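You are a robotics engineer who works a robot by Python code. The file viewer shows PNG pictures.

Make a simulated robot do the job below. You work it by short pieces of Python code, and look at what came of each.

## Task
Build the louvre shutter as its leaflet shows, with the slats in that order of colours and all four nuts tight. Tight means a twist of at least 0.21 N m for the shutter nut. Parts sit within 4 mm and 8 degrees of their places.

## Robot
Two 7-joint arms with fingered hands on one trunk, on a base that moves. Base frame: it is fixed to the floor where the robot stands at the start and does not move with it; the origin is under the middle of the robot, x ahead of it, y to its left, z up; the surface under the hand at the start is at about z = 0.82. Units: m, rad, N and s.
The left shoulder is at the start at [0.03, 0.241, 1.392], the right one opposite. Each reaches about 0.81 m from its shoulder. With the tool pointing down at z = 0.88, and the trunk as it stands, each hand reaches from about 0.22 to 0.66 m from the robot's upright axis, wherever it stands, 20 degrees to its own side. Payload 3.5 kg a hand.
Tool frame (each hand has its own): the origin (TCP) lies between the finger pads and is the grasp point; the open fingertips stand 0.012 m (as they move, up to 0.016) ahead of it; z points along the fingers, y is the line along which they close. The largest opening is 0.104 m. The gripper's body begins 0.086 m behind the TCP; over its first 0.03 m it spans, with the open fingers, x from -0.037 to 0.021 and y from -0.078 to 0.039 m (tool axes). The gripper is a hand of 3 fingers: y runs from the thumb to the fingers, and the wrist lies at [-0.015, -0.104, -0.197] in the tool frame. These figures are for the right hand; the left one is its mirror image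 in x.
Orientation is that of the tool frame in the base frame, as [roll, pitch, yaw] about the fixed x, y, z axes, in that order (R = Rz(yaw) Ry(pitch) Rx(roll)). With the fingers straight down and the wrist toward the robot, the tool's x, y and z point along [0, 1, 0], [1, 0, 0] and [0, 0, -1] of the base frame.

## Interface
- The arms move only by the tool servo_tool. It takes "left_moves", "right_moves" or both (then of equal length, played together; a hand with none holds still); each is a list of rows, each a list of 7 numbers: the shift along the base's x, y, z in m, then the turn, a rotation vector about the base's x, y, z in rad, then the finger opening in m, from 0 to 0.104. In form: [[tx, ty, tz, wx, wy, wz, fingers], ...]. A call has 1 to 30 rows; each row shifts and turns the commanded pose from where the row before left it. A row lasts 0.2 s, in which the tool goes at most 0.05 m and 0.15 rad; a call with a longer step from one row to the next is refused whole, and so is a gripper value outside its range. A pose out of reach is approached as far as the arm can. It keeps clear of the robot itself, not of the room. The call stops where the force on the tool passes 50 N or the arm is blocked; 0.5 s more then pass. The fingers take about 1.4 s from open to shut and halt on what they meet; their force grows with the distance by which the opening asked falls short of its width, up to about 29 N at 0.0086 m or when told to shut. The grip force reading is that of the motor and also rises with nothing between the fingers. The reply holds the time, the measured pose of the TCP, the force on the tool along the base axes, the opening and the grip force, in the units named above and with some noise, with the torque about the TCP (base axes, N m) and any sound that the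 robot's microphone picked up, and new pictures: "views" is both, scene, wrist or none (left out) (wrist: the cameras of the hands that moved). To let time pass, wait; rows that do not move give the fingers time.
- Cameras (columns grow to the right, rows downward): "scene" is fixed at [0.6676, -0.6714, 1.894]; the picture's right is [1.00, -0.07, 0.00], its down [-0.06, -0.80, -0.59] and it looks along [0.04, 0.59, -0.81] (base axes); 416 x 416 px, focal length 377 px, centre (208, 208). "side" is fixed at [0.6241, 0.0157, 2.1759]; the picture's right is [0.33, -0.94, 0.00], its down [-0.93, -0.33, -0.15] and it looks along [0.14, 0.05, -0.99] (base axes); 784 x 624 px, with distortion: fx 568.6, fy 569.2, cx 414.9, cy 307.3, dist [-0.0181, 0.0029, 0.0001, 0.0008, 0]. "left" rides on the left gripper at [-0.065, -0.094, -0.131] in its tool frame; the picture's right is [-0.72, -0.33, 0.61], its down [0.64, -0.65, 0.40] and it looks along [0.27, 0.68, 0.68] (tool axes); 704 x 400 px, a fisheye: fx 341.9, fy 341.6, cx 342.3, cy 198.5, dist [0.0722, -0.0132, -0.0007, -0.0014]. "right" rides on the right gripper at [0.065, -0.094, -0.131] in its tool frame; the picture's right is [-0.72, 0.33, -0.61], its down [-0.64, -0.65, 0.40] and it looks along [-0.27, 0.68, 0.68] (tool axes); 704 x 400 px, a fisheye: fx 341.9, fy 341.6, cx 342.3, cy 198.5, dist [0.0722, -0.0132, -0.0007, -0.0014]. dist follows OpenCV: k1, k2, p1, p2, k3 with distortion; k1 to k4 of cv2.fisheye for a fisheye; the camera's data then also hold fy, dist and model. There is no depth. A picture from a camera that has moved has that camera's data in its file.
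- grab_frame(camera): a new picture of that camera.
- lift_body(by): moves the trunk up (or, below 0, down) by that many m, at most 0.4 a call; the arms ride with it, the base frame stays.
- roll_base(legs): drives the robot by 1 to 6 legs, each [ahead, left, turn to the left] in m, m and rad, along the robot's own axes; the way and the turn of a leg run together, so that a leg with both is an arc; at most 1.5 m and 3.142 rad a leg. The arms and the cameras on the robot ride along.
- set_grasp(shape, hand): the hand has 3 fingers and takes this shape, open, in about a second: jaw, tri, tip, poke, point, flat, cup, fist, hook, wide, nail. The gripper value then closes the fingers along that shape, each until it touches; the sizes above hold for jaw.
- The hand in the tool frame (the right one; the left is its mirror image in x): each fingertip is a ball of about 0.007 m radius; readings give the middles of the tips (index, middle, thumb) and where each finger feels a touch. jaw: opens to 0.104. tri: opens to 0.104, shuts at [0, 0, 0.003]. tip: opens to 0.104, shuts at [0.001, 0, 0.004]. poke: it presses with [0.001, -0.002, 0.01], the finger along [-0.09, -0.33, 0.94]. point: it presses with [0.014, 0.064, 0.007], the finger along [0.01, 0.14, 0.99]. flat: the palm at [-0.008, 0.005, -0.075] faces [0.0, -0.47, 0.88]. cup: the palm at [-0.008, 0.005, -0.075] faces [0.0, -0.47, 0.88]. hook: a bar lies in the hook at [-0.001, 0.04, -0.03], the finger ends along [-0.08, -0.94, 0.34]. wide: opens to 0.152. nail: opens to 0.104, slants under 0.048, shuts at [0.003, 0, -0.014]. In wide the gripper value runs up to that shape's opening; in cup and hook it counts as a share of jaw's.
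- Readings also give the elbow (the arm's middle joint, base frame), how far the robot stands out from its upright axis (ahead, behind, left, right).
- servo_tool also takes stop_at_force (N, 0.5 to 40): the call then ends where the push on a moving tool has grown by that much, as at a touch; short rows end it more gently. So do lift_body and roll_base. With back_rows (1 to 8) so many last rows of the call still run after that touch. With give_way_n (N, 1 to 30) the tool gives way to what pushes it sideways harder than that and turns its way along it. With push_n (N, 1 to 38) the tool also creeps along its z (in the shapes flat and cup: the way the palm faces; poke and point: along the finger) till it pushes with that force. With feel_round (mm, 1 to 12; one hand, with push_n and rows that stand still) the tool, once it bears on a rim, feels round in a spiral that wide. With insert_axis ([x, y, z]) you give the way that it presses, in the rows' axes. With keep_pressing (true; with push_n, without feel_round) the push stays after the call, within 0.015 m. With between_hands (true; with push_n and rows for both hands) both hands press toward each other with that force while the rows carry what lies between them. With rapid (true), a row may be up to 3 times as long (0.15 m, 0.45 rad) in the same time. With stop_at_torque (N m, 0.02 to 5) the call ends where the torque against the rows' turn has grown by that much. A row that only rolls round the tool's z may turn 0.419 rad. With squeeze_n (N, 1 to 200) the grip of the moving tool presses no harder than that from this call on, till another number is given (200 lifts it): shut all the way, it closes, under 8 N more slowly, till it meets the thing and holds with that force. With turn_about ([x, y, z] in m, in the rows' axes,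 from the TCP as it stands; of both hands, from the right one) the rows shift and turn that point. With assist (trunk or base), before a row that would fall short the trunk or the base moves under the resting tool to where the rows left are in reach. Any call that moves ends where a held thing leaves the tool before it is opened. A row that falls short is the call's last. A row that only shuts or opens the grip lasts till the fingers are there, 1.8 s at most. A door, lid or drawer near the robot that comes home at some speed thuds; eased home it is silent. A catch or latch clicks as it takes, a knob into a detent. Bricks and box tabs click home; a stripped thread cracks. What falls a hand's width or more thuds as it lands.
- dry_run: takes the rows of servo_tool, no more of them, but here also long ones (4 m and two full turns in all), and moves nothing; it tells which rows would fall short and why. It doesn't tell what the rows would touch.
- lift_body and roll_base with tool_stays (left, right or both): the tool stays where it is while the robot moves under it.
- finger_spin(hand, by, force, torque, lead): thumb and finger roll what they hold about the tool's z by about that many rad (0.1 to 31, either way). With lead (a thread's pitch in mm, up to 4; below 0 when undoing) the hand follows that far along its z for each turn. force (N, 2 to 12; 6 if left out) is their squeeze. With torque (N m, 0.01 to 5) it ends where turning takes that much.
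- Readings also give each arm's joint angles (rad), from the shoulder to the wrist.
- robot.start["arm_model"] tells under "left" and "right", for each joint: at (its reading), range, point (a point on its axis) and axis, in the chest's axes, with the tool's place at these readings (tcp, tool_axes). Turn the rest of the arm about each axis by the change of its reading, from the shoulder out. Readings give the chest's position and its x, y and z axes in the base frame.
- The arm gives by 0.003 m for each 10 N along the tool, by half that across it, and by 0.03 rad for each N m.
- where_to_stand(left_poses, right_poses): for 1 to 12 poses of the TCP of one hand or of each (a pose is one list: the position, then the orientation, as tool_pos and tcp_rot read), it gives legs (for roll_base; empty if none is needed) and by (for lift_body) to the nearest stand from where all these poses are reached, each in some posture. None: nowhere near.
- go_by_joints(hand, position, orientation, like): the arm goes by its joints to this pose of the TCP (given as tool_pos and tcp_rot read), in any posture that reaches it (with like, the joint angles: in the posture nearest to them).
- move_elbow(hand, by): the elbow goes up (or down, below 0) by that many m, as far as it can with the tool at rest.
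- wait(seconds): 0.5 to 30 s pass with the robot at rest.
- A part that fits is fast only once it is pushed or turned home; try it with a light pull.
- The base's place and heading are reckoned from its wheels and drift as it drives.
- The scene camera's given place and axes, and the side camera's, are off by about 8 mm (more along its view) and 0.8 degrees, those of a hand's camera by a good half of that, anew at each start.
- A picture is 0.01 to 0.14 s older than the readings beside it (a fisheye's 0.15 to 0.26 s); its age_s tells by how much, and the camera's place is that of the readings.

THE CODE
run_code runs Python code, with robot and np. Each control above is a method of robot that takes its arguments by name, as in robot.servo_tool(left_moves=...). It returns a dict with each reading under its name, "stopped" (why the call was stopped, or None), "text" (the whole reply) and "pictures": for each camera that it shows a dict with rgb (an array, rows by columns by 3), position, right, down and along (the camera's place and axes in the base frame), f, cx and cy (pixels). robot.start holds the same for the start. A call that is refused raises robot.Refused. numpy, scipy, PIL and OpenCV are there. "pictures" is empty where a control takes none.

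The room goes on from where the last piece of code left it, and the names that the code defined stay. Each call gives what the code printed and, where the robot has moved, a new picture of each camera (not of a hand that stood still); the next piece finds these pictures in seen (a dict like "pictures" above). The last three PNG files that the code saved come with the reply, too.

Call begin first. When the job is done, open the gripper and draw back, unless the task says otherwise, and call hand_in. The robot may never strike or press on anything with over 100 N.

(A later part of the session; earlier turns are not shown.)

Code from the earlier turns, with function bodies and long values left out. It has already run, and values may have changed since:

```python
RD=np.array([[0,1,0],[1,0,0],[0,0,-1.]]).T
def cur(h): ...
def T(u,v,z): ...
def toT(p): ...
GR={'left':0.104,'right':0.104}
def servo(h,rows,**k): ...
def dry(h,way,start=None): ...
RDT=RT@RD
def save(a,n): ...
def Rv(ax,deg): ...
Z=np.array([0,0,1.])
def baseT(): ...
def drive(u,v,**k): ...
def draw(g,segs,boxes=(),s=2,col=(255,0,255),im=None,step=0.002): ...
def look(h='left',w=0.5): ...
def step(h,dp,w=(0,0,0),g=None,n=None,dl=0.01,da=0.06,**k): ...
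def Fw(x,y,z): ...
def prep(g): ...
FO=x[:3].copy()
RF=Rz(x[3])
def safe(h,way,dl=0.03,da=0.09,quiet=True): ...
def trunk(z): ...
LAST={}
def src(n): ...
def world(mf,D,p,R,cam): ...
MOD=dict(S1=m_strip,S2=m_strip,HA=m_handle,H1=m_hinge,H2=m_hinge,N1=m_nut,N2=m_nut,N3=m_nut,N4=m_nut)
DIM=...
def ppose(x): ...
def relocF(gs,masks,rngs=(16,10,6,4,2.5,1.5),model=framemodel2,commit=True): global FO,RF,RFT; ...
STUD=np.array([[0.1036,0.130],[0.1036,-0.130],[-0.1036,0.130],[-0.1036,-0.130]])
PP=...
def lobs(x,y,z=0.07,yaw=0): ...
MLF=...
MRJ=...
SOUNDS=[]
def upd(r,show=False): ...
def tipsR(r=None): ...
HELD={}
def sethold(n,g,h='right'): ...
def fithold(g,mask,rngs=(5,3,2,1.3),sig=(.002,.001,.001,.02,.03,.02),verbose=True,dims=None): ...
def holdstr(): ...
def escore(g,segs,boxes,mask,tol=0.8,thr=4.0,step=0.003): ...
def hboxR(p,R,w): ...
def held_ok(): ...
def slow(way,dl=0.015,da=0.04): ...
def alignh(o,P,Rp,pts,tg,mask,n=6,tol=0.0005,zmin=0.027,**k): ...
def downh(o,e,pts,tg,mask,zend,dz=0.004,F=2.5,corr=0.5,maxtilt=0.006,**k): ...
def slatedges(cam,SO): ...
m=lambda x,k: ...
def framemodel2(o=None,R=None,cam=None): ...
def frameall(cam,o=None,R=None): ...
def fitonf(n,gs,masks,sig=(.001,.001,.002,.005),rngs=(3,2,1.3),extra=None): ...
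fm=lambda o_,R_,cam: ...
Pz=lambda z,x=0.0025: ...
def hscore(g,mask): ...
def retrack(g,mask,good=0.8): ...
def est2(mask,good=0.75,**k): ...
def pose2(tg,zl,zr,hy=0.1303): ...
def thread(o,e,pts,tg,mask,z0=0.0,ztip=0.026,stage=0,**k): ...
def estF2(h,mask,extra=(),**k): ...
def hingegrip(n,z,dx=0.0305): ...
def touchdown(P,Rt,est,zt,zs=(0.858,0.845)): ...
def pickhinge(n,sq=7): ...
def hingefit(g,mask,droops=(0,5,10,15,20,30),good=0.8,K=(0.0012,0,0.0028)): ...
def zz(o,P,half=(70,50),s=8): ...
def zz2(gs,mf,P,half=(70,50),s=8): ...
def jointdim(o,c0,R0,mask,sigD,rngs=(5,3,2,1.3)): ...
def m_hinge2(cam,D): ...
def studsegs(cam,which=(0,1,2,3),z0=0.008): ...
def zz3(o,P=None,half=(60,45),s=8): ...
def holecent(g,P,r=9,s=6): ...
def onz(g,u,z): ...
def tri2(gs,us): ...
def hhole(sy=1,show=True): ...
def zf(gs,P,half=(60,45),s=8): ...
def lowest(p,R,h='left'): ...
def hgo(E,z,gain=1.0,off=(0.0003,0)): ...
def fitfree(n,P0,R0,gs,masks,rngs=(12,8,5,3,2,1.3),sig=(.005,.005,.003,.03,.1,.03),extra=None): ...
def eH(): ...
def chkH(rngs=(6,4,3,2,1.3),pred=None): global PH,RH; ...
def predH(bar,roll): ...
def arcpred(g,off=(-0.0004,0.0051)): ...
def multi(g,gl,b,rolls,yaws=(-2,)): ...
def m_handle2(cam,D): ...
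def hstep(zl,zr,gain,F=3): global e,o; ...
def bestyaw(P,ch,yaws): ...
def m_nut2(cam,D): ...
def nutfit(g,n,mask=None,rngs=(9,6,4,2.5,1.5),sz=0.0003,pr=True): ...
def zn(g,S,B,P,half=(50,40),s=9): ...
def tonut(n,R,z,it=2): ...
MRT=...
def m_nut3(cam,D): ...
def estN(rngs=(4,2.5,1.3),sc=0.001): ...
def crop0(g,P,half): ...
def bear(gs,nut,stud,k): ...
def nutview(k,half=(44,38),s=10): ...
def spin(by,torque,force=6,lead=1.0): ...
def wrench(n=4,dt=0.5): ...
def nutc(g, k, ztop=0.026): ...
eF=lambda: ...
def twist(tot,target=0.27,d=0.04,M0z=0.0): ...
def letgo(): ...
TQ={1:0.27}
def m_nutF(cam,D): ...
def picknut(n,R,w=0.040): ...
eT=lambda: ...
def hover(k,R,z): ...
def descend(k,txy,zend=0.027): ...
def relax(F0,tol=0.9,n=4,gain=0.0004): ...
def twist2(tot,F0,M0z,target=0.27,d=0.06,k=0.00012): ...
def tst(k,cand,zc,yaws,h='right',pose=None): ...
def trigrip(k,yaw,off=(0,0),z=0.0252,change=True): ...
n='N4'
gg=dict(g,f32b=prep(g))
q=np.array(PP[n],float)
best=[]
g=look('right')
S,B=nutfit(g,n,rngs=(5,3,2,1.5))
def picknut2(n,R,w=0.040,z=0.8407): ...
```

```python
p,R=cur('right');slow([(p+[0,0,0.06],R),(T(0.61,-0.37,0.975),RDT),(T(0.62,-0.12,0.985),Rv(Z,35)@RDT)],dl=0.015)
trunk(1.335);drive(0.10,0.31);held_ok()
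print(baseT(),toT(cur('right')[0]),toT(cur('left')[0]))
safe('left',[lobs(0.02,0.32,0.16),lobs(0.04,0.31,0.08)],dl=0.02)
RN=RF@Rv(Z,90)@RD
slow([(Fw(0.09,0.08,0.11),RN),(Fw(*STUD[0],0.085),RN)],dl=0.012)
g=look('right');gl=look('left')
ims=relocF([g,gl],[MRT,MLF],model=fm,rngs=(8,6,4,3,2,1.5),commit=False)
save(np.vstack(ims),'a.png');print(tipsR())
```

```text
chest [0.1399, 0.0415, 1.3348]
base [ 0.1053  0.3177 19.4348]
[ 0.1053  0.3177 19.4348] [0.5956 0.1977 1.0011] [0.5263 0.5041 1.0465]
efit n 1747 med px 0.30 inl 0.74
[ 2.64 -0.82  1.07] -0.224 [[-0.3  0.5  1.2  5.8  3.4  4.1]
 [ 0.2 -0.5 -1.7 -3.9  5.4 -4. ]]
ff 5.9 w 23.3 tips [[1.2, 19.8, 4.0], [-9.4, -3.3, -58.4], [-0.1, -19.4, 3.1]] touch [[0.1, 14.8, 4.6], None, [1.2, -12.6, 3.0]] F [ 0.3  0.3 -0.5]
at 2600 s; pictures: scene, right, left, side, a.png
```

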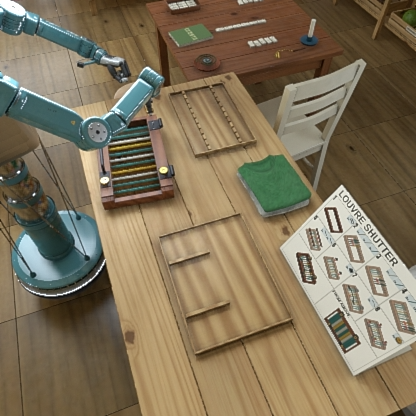

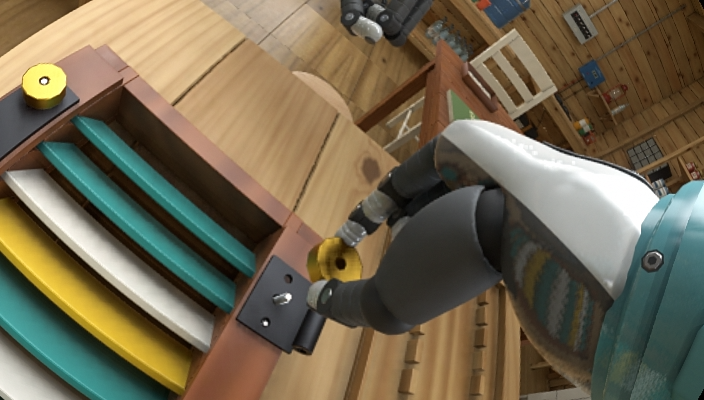

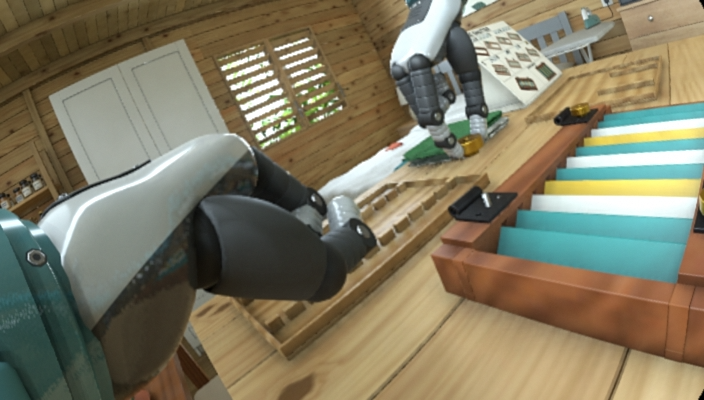

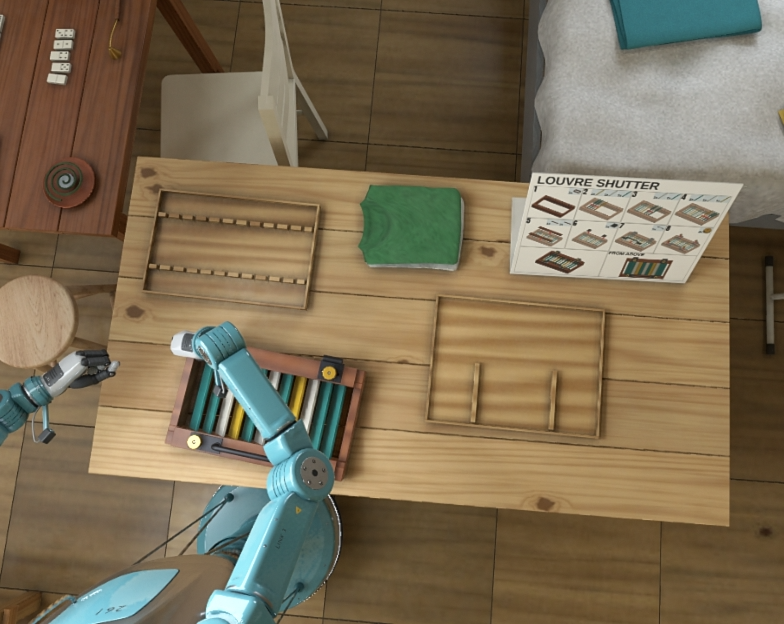

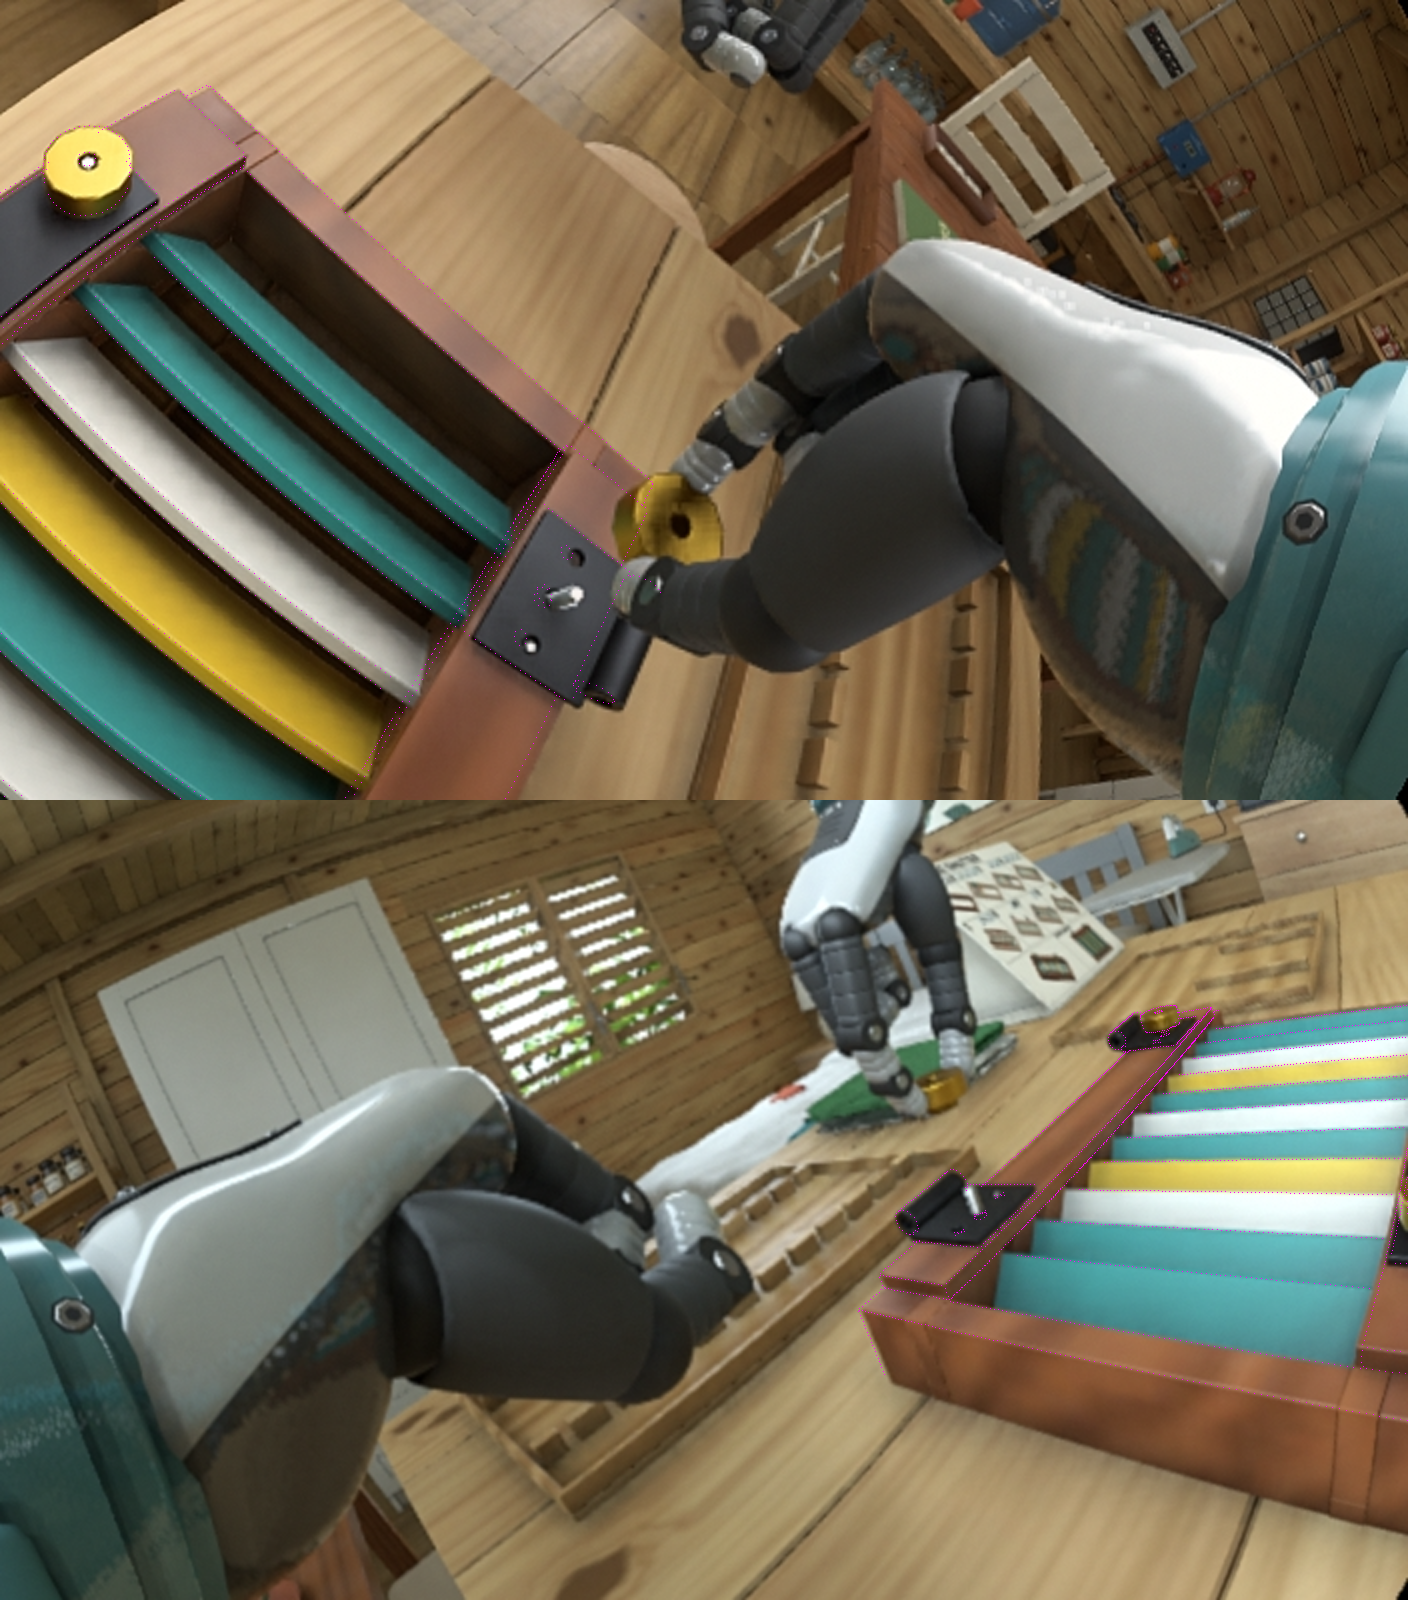

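```python
ims=relocF([g,gl],[MRT,MLF],model=fm,rngs=(8,6,4,3,2,1.5),commit=True)
RN=RF@Rv(Z,90)@RD
safe('left',[lobs(0.02,0.285,0.075)],dl=0.012)
hover(0,RN,0.060);hover(0,RN,0.050);hover(0,RN,0.046);print(holdstr())
gs=nutview(0)
```

```text
efit n 1747 med px 0.30 inl 0.74
[ 2.64 -0.82  1.07] -0.224 [[-0.3  0.5  1.2  5.8  3.4  4.1]
 [ 0.2 -0.5 -1.7 -3.9  5.4 -4. ]]
  held c [0.1 0.4 8.8] rot [-0.81 -2.94 -0.02]
  held c [0.2 0.1 8.8] rot [-0.7  -3.21 -0.03]
  held c [ 0.6 -0.3  8.9] rot [-1.38 -2.52 -0.  ]
c [ 0.6 -0.3  8.9] rot [-1.38 -2.52 -0.  ]
tcp [-1.1  1.  46.1] kin [-1.  -1.2 45.5] tilt [-0.5 -0.4] ff 6.3 w 23.5 tips [[1.2, 19.8, 4.0], [-9.4, -3.3, -58.4], [0.1, -18.5, 3.3]] touch [[-0.2, 15.4, 4.4], None, [0.8, -12.5, 2.3]] F [ 0.3 -0.2 -0.6]
at 2607 s; pictures: scene, right, left, side, a.png
```

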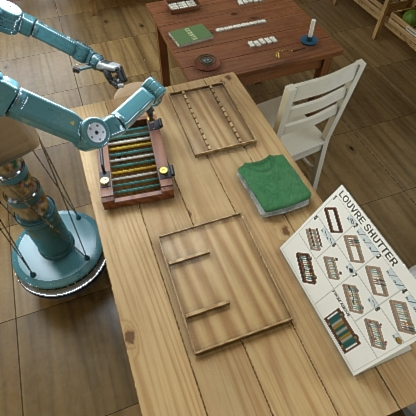

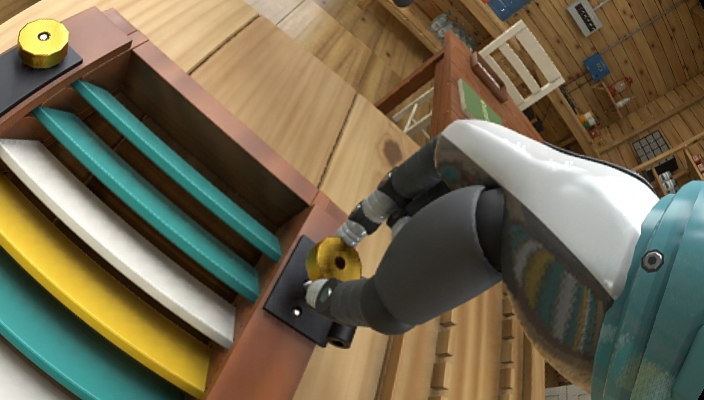

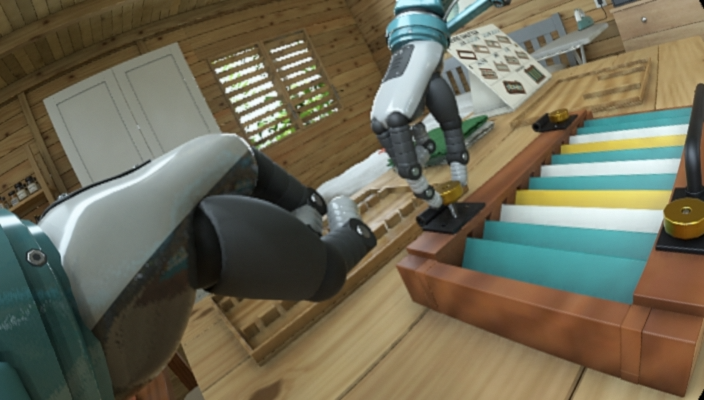

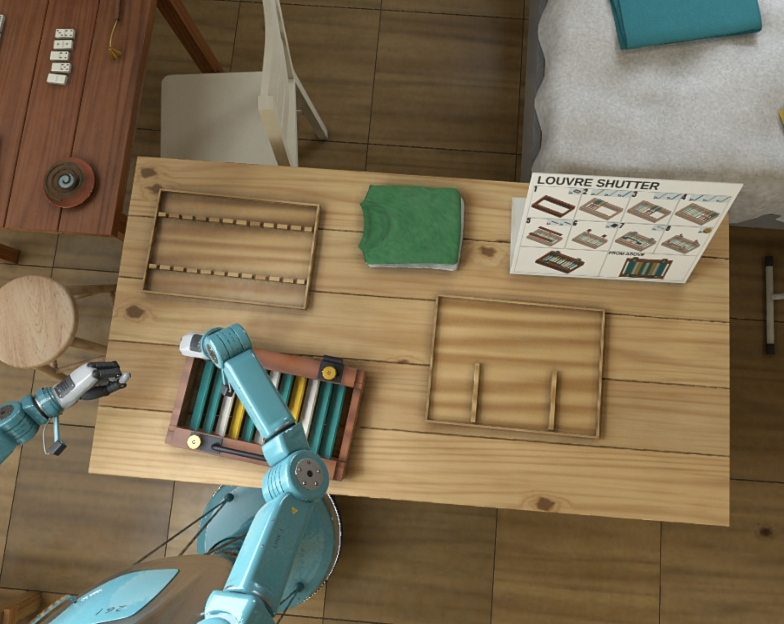

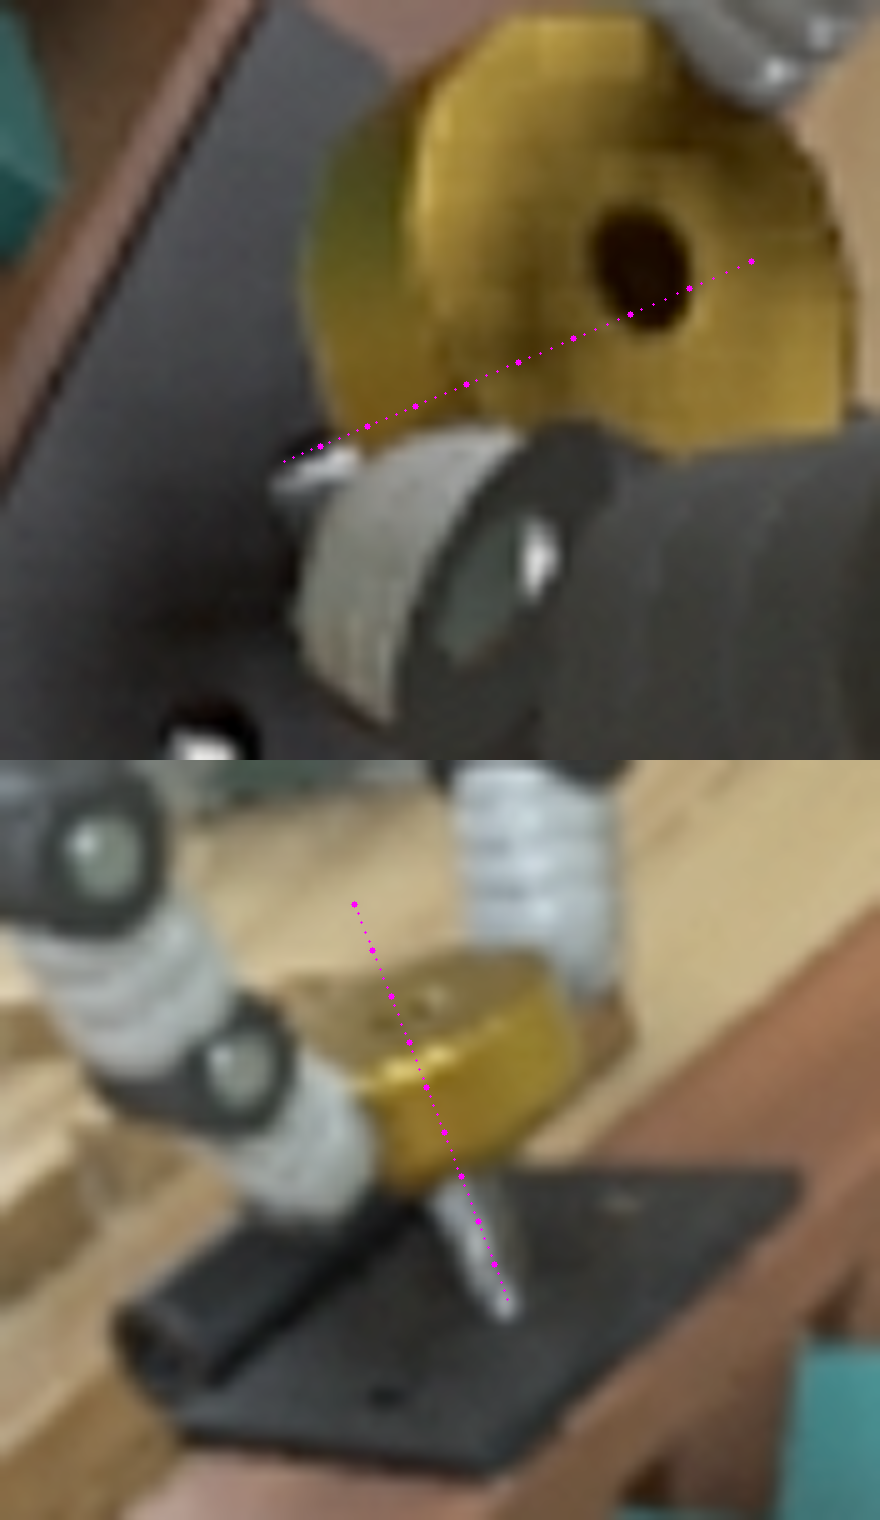

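```python
gs,pk=LAST['nv'];e=bear(gs,[pk(0,641,268),pk(1,410,1005)],[pk(0,305,480),pk(1,483,1220)],0);print(e*1000)
t=(RF.T@(gs[0]['p']-FO))[:2]-STUD[0];txy=t-e;print(txy*1000)
step('right',RF@np.r_[-e*0.85,0.001],dl=0.001,stop_at_force=2)
gs=nutview(0)
```

```text
bearing 53.9 D 116 lateral 3.44 stud vs model -1.48
   bearing -40.9 D 318 lateral -0.92 stud vs model -0.48
[-3.1497  1.5113]
[ 2.059  -0.5523]
tcp [ 1.7 -0.2 46.8] kin [ 3.1 -2.2 46.1] tilt [-0.4 -0.4] ff 6.3 w 23.5 tips [[1.2, 19.8, 4.0], [-9.4, -3.3, -58.4], [0.1, -18.5, 3.3]] touch [[0.2, 14.8, 3.7], None, [1.5, -13.5, 3.7]] F [-0.2 -0.1 -0.5]
at 2610 s; pictures: scene, right, side, a.png
```

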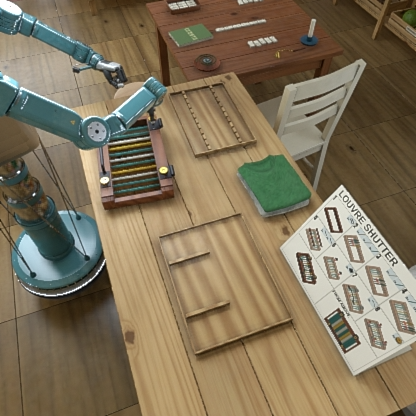

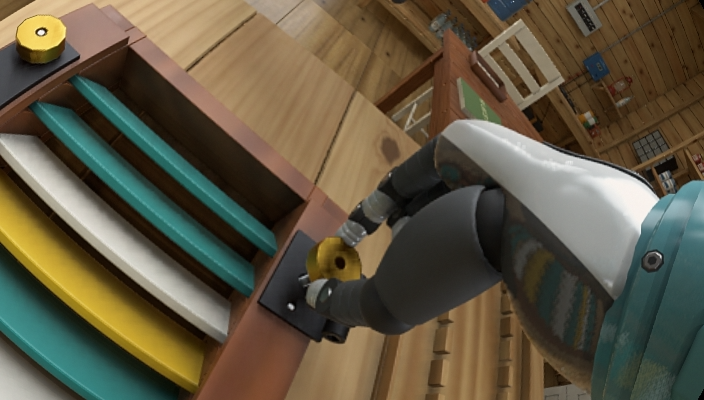

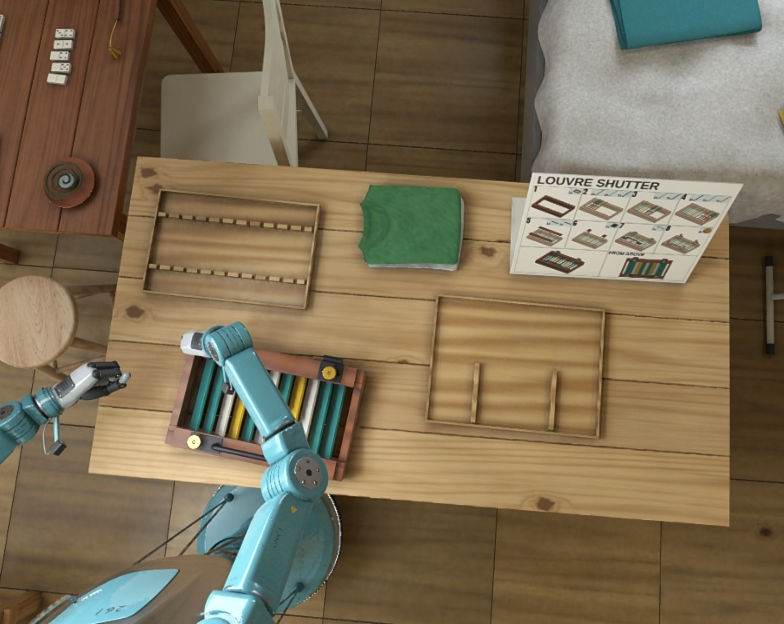

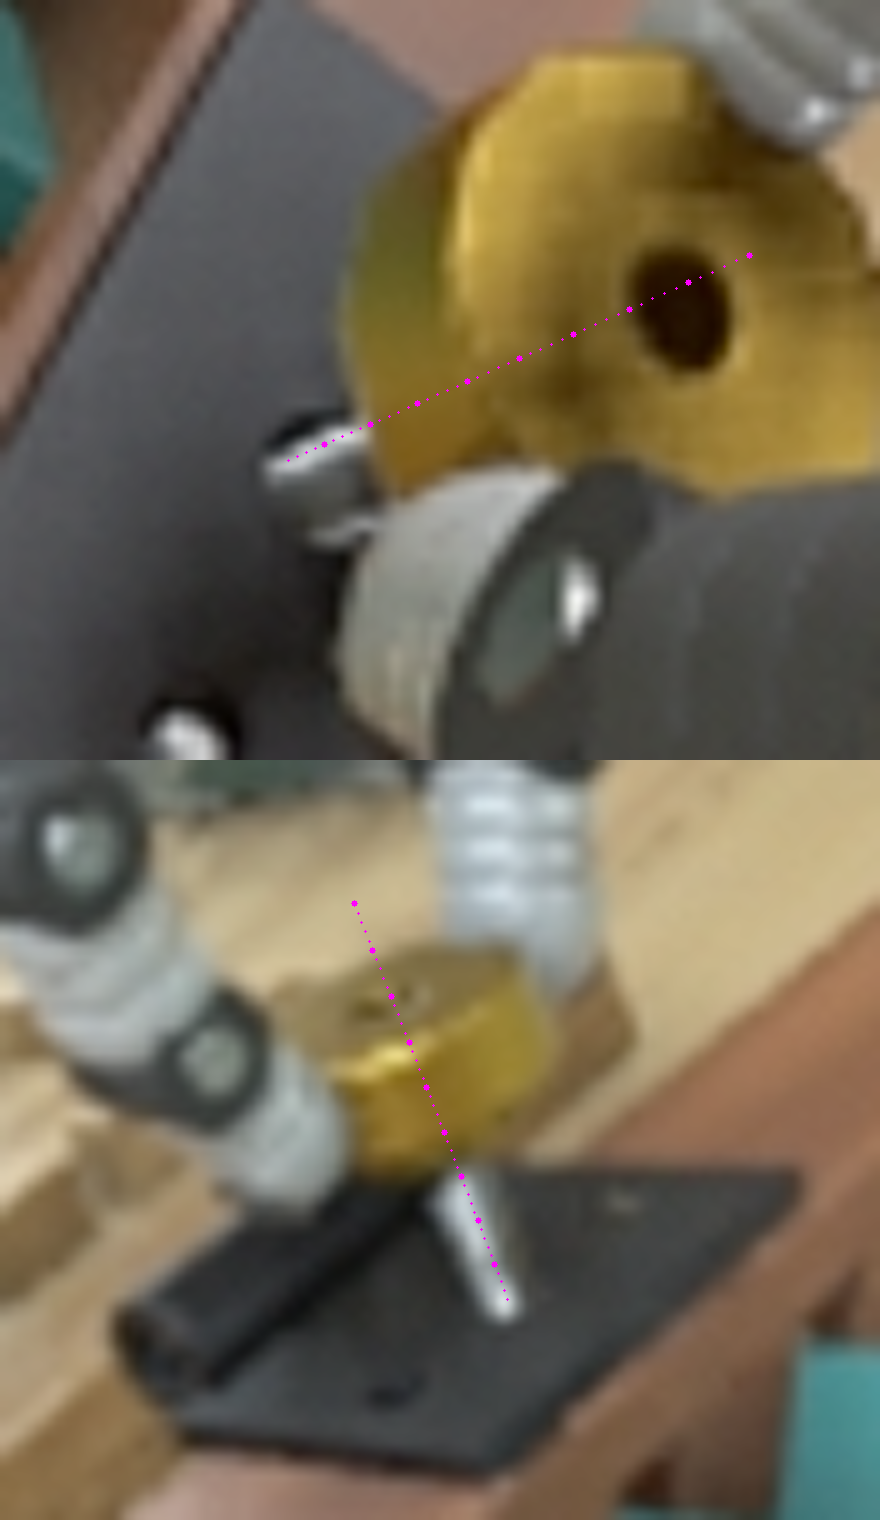

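```python
gs,pk=LAST['nv'];e=bear(gs,[pk(0,682,309),pk(1,390,1000)],[pk(0,317,479),pk(1,482,1220)],0);print(e*1000)
t=(RF.T@(gs[0]['p']-FO))[:2]-STUD[0];txy=t-e;print(txy*1000)
for i in range(4):
    g=eT();t=RF.T@(g['p']-FO);e_=t[:2]-STUD[0]-txy;print((e_*1000).round(1),t[2])
    if np.linalg.norm(e_)<0.0005 and t[2]<0.0435: break
    step('right',RF@np.r_[-e_*0.6,max(-0.002,0.0425-t[2])],dl=0.001,stop_at_force=2)
gs=nutview(0)
```

```text
bearing 55.0 D 116 lateral 0.58 stud vs model -1.66
   bearing -40.9 D 318 lateral 0.61 stud vs model -0.38
[-0.0907  0.8824]
[ 1.8053 -1.0978]
[-0.1  0.9] 0.04675191105233111
[ 1.3 -0.2] 0.04433404548953434
[-1.2 -0.1] 0.04266487118457706
[-0.8  0.8] 0.04240197510952259
tcp [ 2.4 -1.5 43.1] kin [ 3.6 -2.3 42.8] tilt [-0.3 -0.2] ff 6.1 w 23.5 tips [[1.2, 19.8, 4.0], [-9.4, -3.3, -58.4], [0.1, -18.5, 3.3]] touch [[-0.2, 14.6, 4.3], None, [1.2, -12.9, 2.9]] F [ 0.1 -0.1 -0.3]
at 2616 s; pictures: scene, right, side, a.png
```

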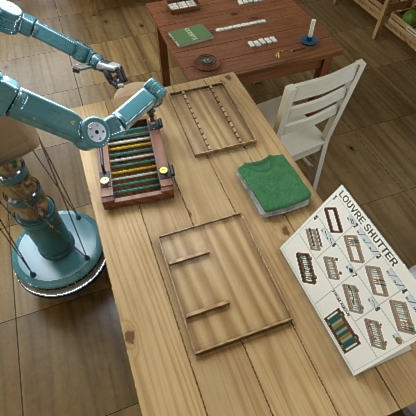

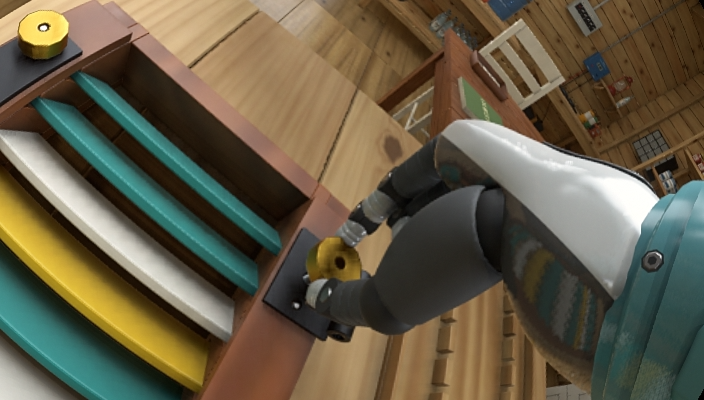

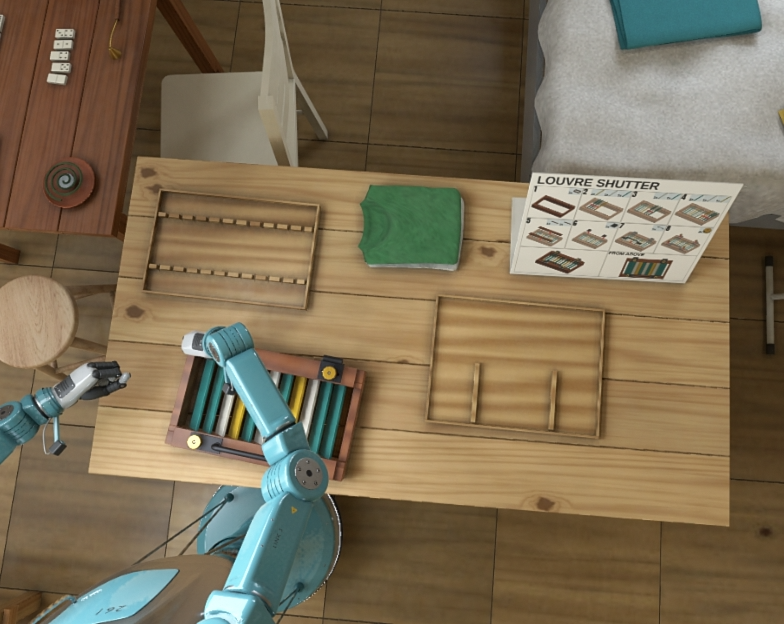

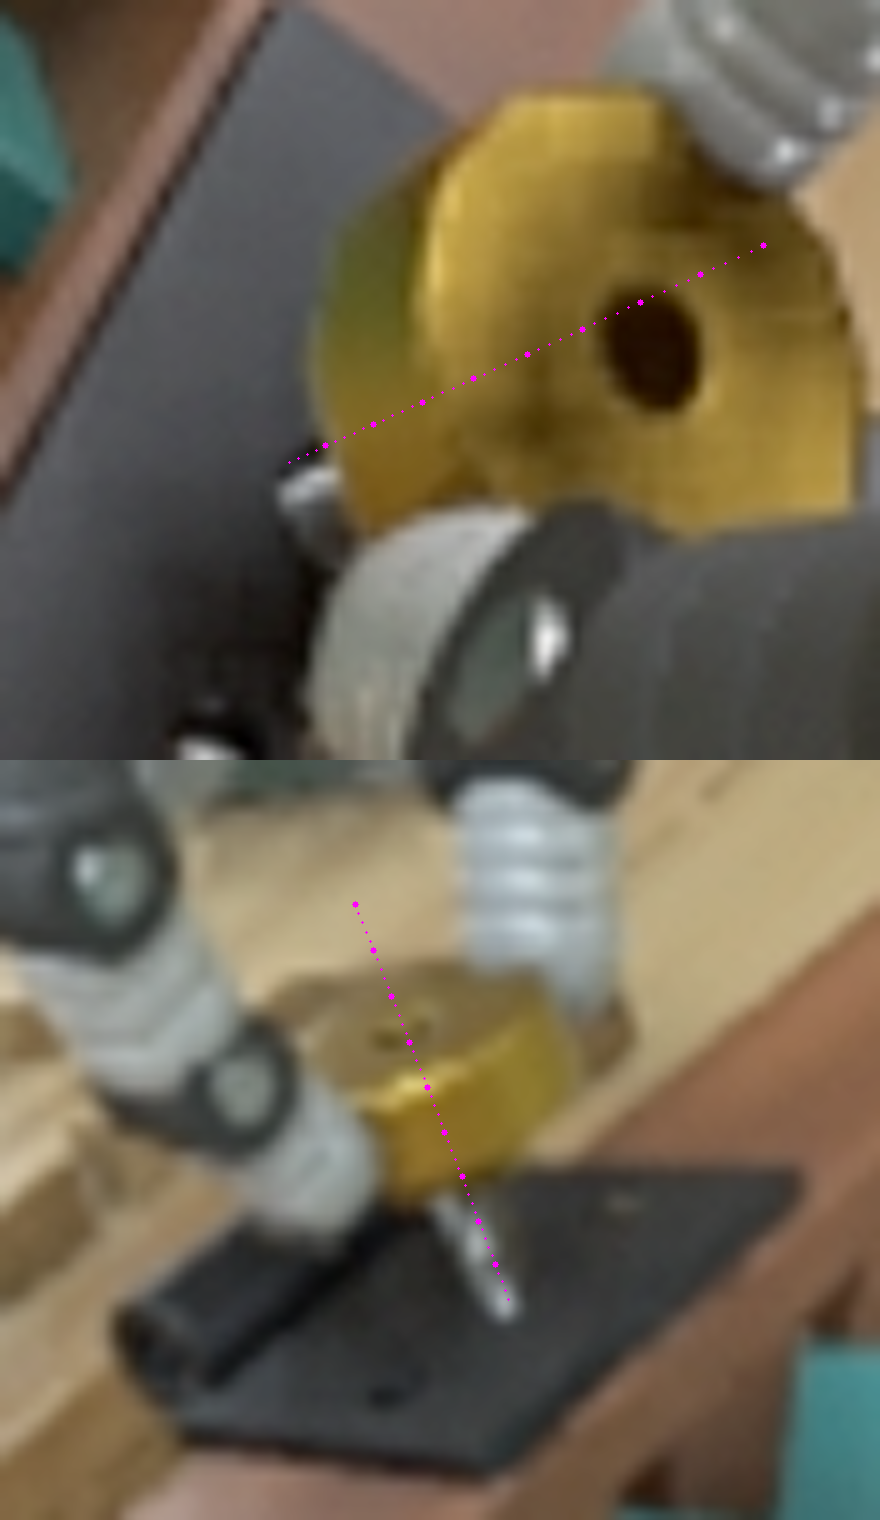

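```python
r=step('right',[0,0,-0.005],dl=0.001,stop_at_force=1.8);print(wrench(2));gs=nutview(0)
```

```text
(array([-0.1141,  0.1397, -0.485 ]), array([-0.0117, -0.0137, -0.01  ]))
tcp [ 2.1 -1.9 37.3] kin [ 3.4 -3.6 35.5] tilt [-0.2 -0.1] ff 6.2 w 21.0 tips [[1.2, 18.6, 4.0], [-9.4, -3.3, -58.4], [0.3, -18.1, 2.4]] touch [[0.1, 13.8, 4.0], None, [0.7, -12.9, 3.2]] F [ 0.2  0.2 -0.3]
at 2619 s; pictures: scene, right, side, a.png
```

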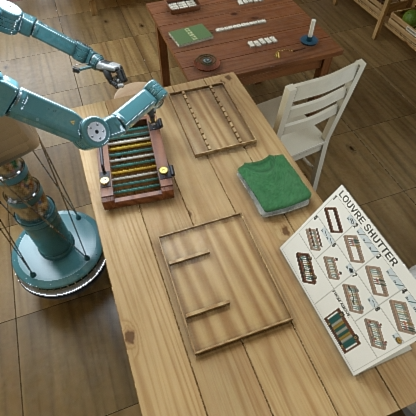

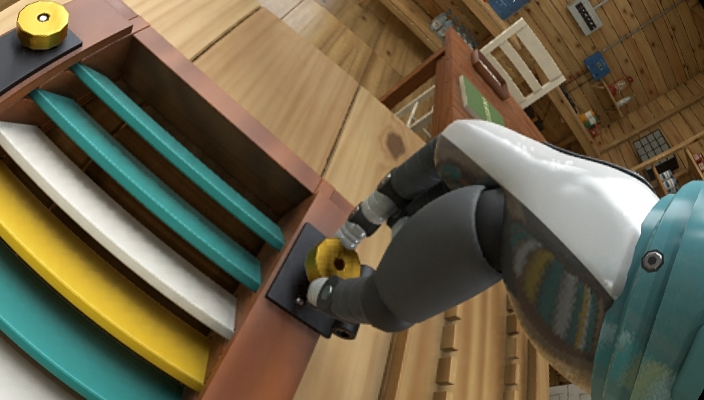

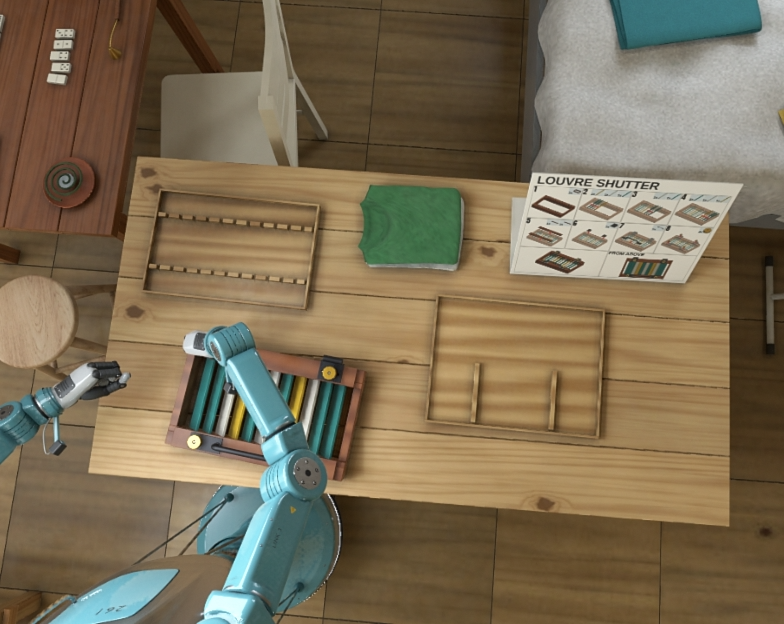

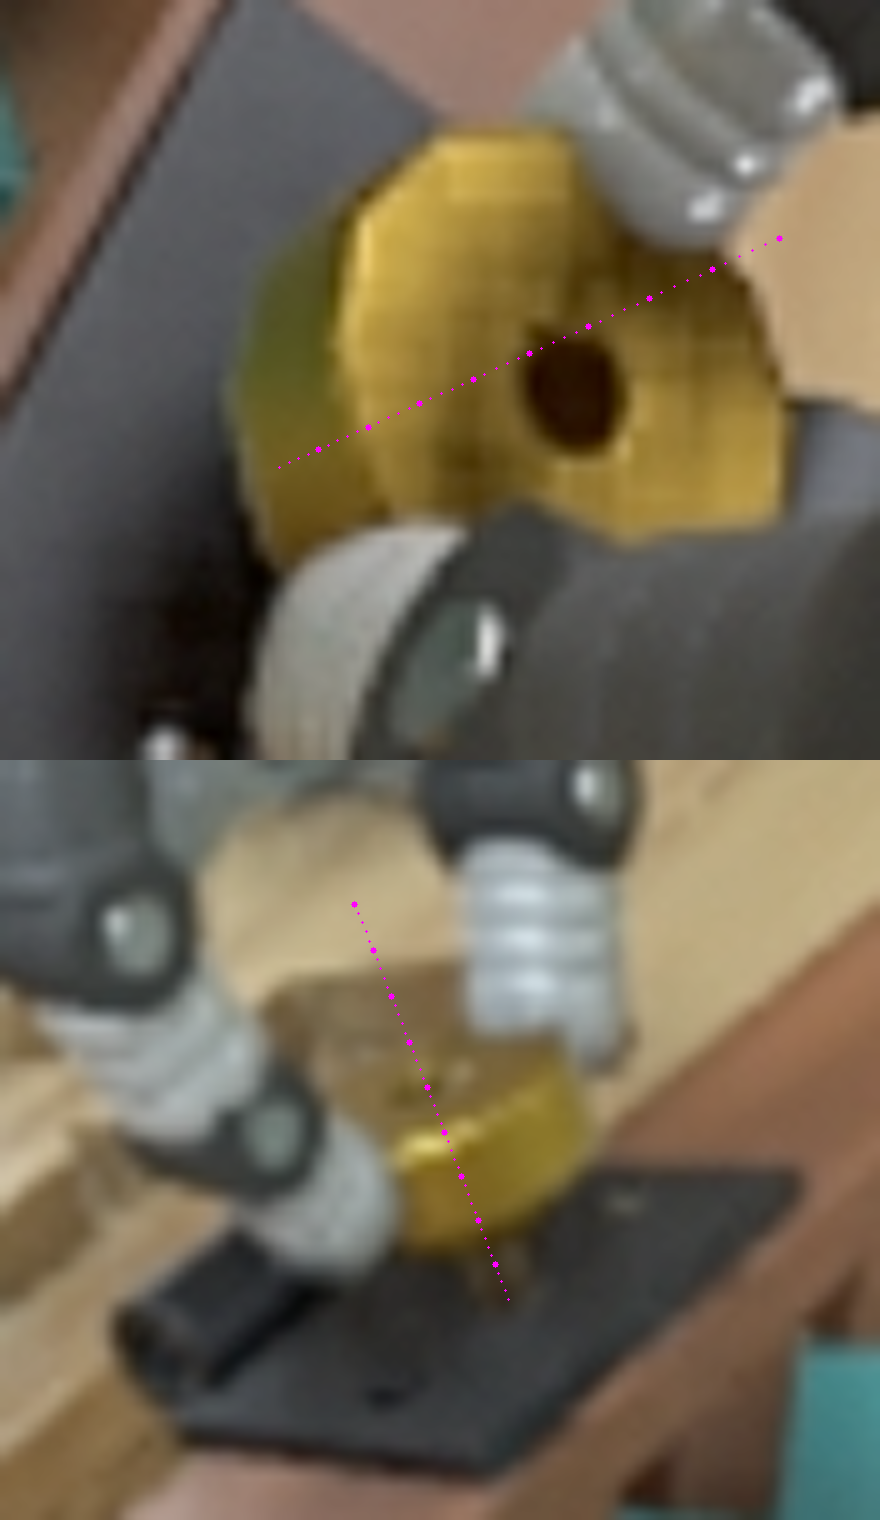

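```python
r=step('right',[0,0,-0.004],dl=0.001,stop_at_force=1.8);print(wrench(1));gs=nutview(0)
```

```text
(array([-0.1734, -0.3518, -0.47  ]), array([0.0024, 0.0199, 0.01  ]))
tcp [ 3.9 -1.1 33.5] kin [ 4.2 -2.9 34.2] tilt [-0.5 -0.4] ff 5.5 w 20.9 tips [[-0.3, 17.9, 4.0], [-9.4, -3.3, -58.4], [0.6, -18.5, 2.0]] touch [[-0.8, 14.1, 4.2], None, [1.0, -14.1, 3.1]] F [-0.3 -0.7 -0.5]
at 2622 s; pictures: scene, right, side, a.png
```

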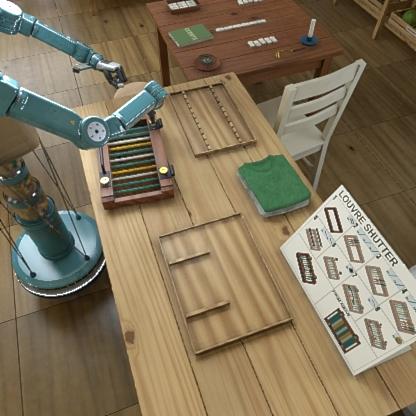

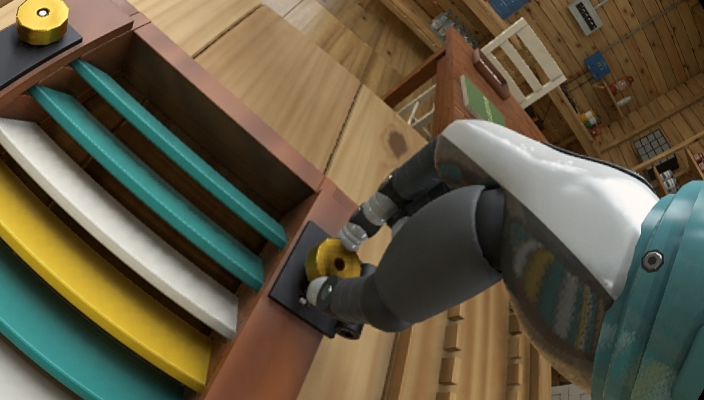

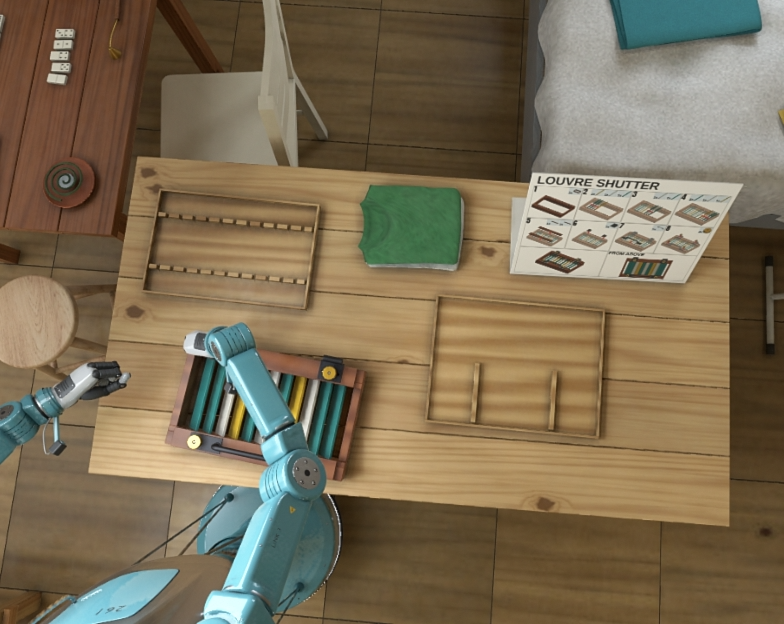

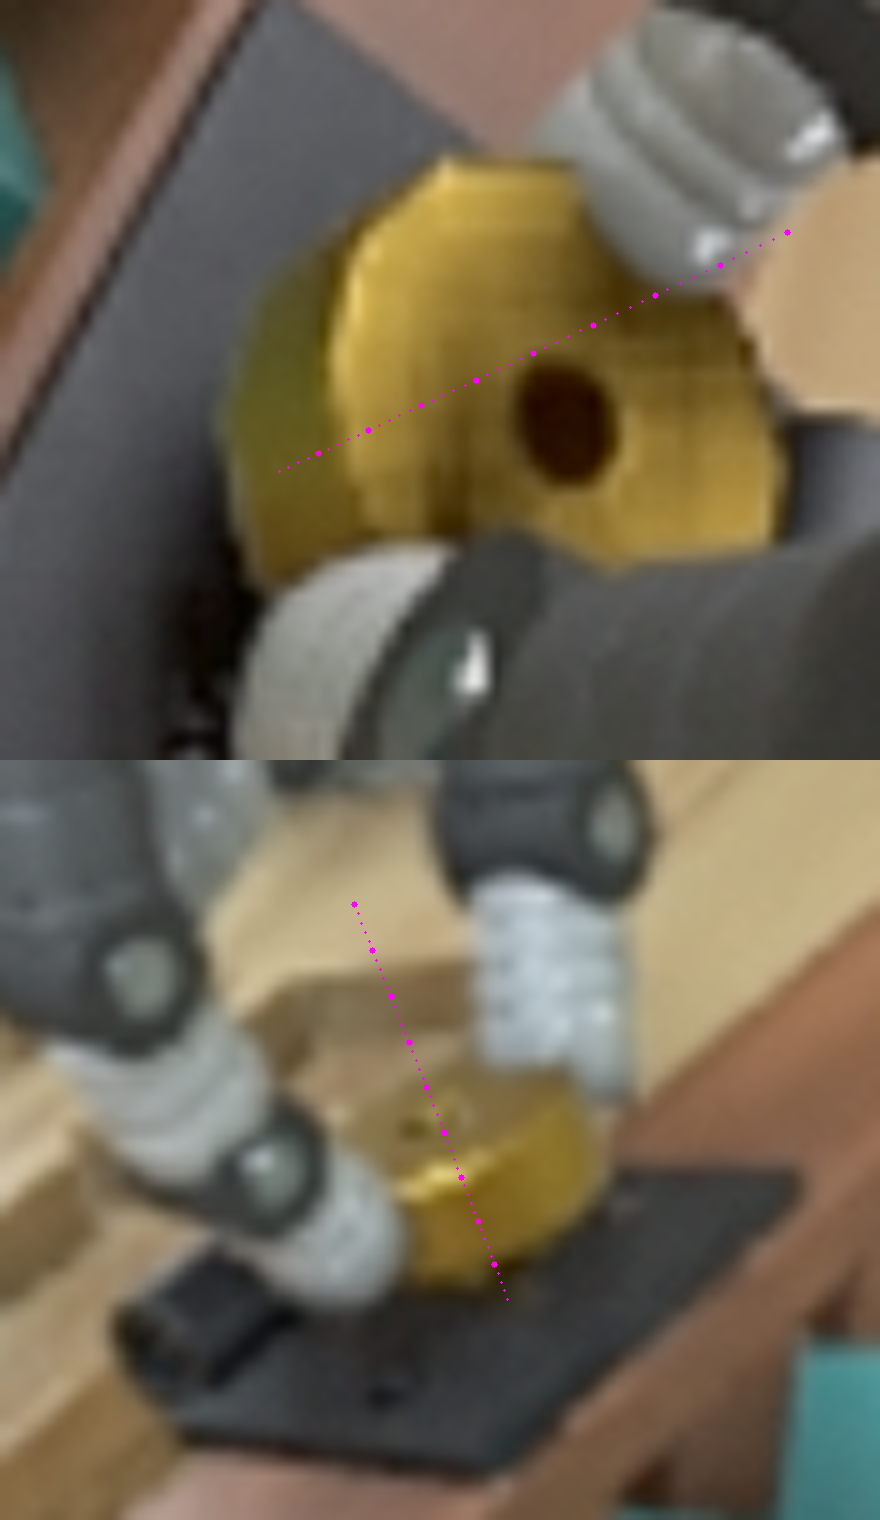

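```python
servo('right',[[0,0,0,0,0,0,0.028],[0,0,0,0,0,0,0.034],[0,0,0,0,0,0,0.038]]);GR['right']=0.038;upd(robot.wait(seconds=1.0));gs=nutview(0)
g=eF();print((RF.T@(g['p']-FO)*1000).round(1)-np.r_[STUD[0]*1000,0],nutc(g,0,0.030))
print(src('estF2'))
```

```text
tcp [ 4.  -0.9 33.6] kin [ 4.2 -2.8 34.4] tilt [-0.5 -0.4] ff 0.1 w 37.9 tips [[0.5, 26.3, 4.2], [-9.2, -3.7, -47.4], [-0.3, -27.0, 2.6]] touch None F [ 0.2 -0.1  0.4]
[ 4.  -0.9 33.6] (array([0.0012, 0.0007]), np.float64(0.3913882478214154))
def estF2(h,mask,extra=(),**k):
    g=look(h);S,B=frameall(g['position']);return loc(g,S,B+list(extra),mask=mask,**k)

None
at 2626 s; pictures: scene, right, side, a.png
```

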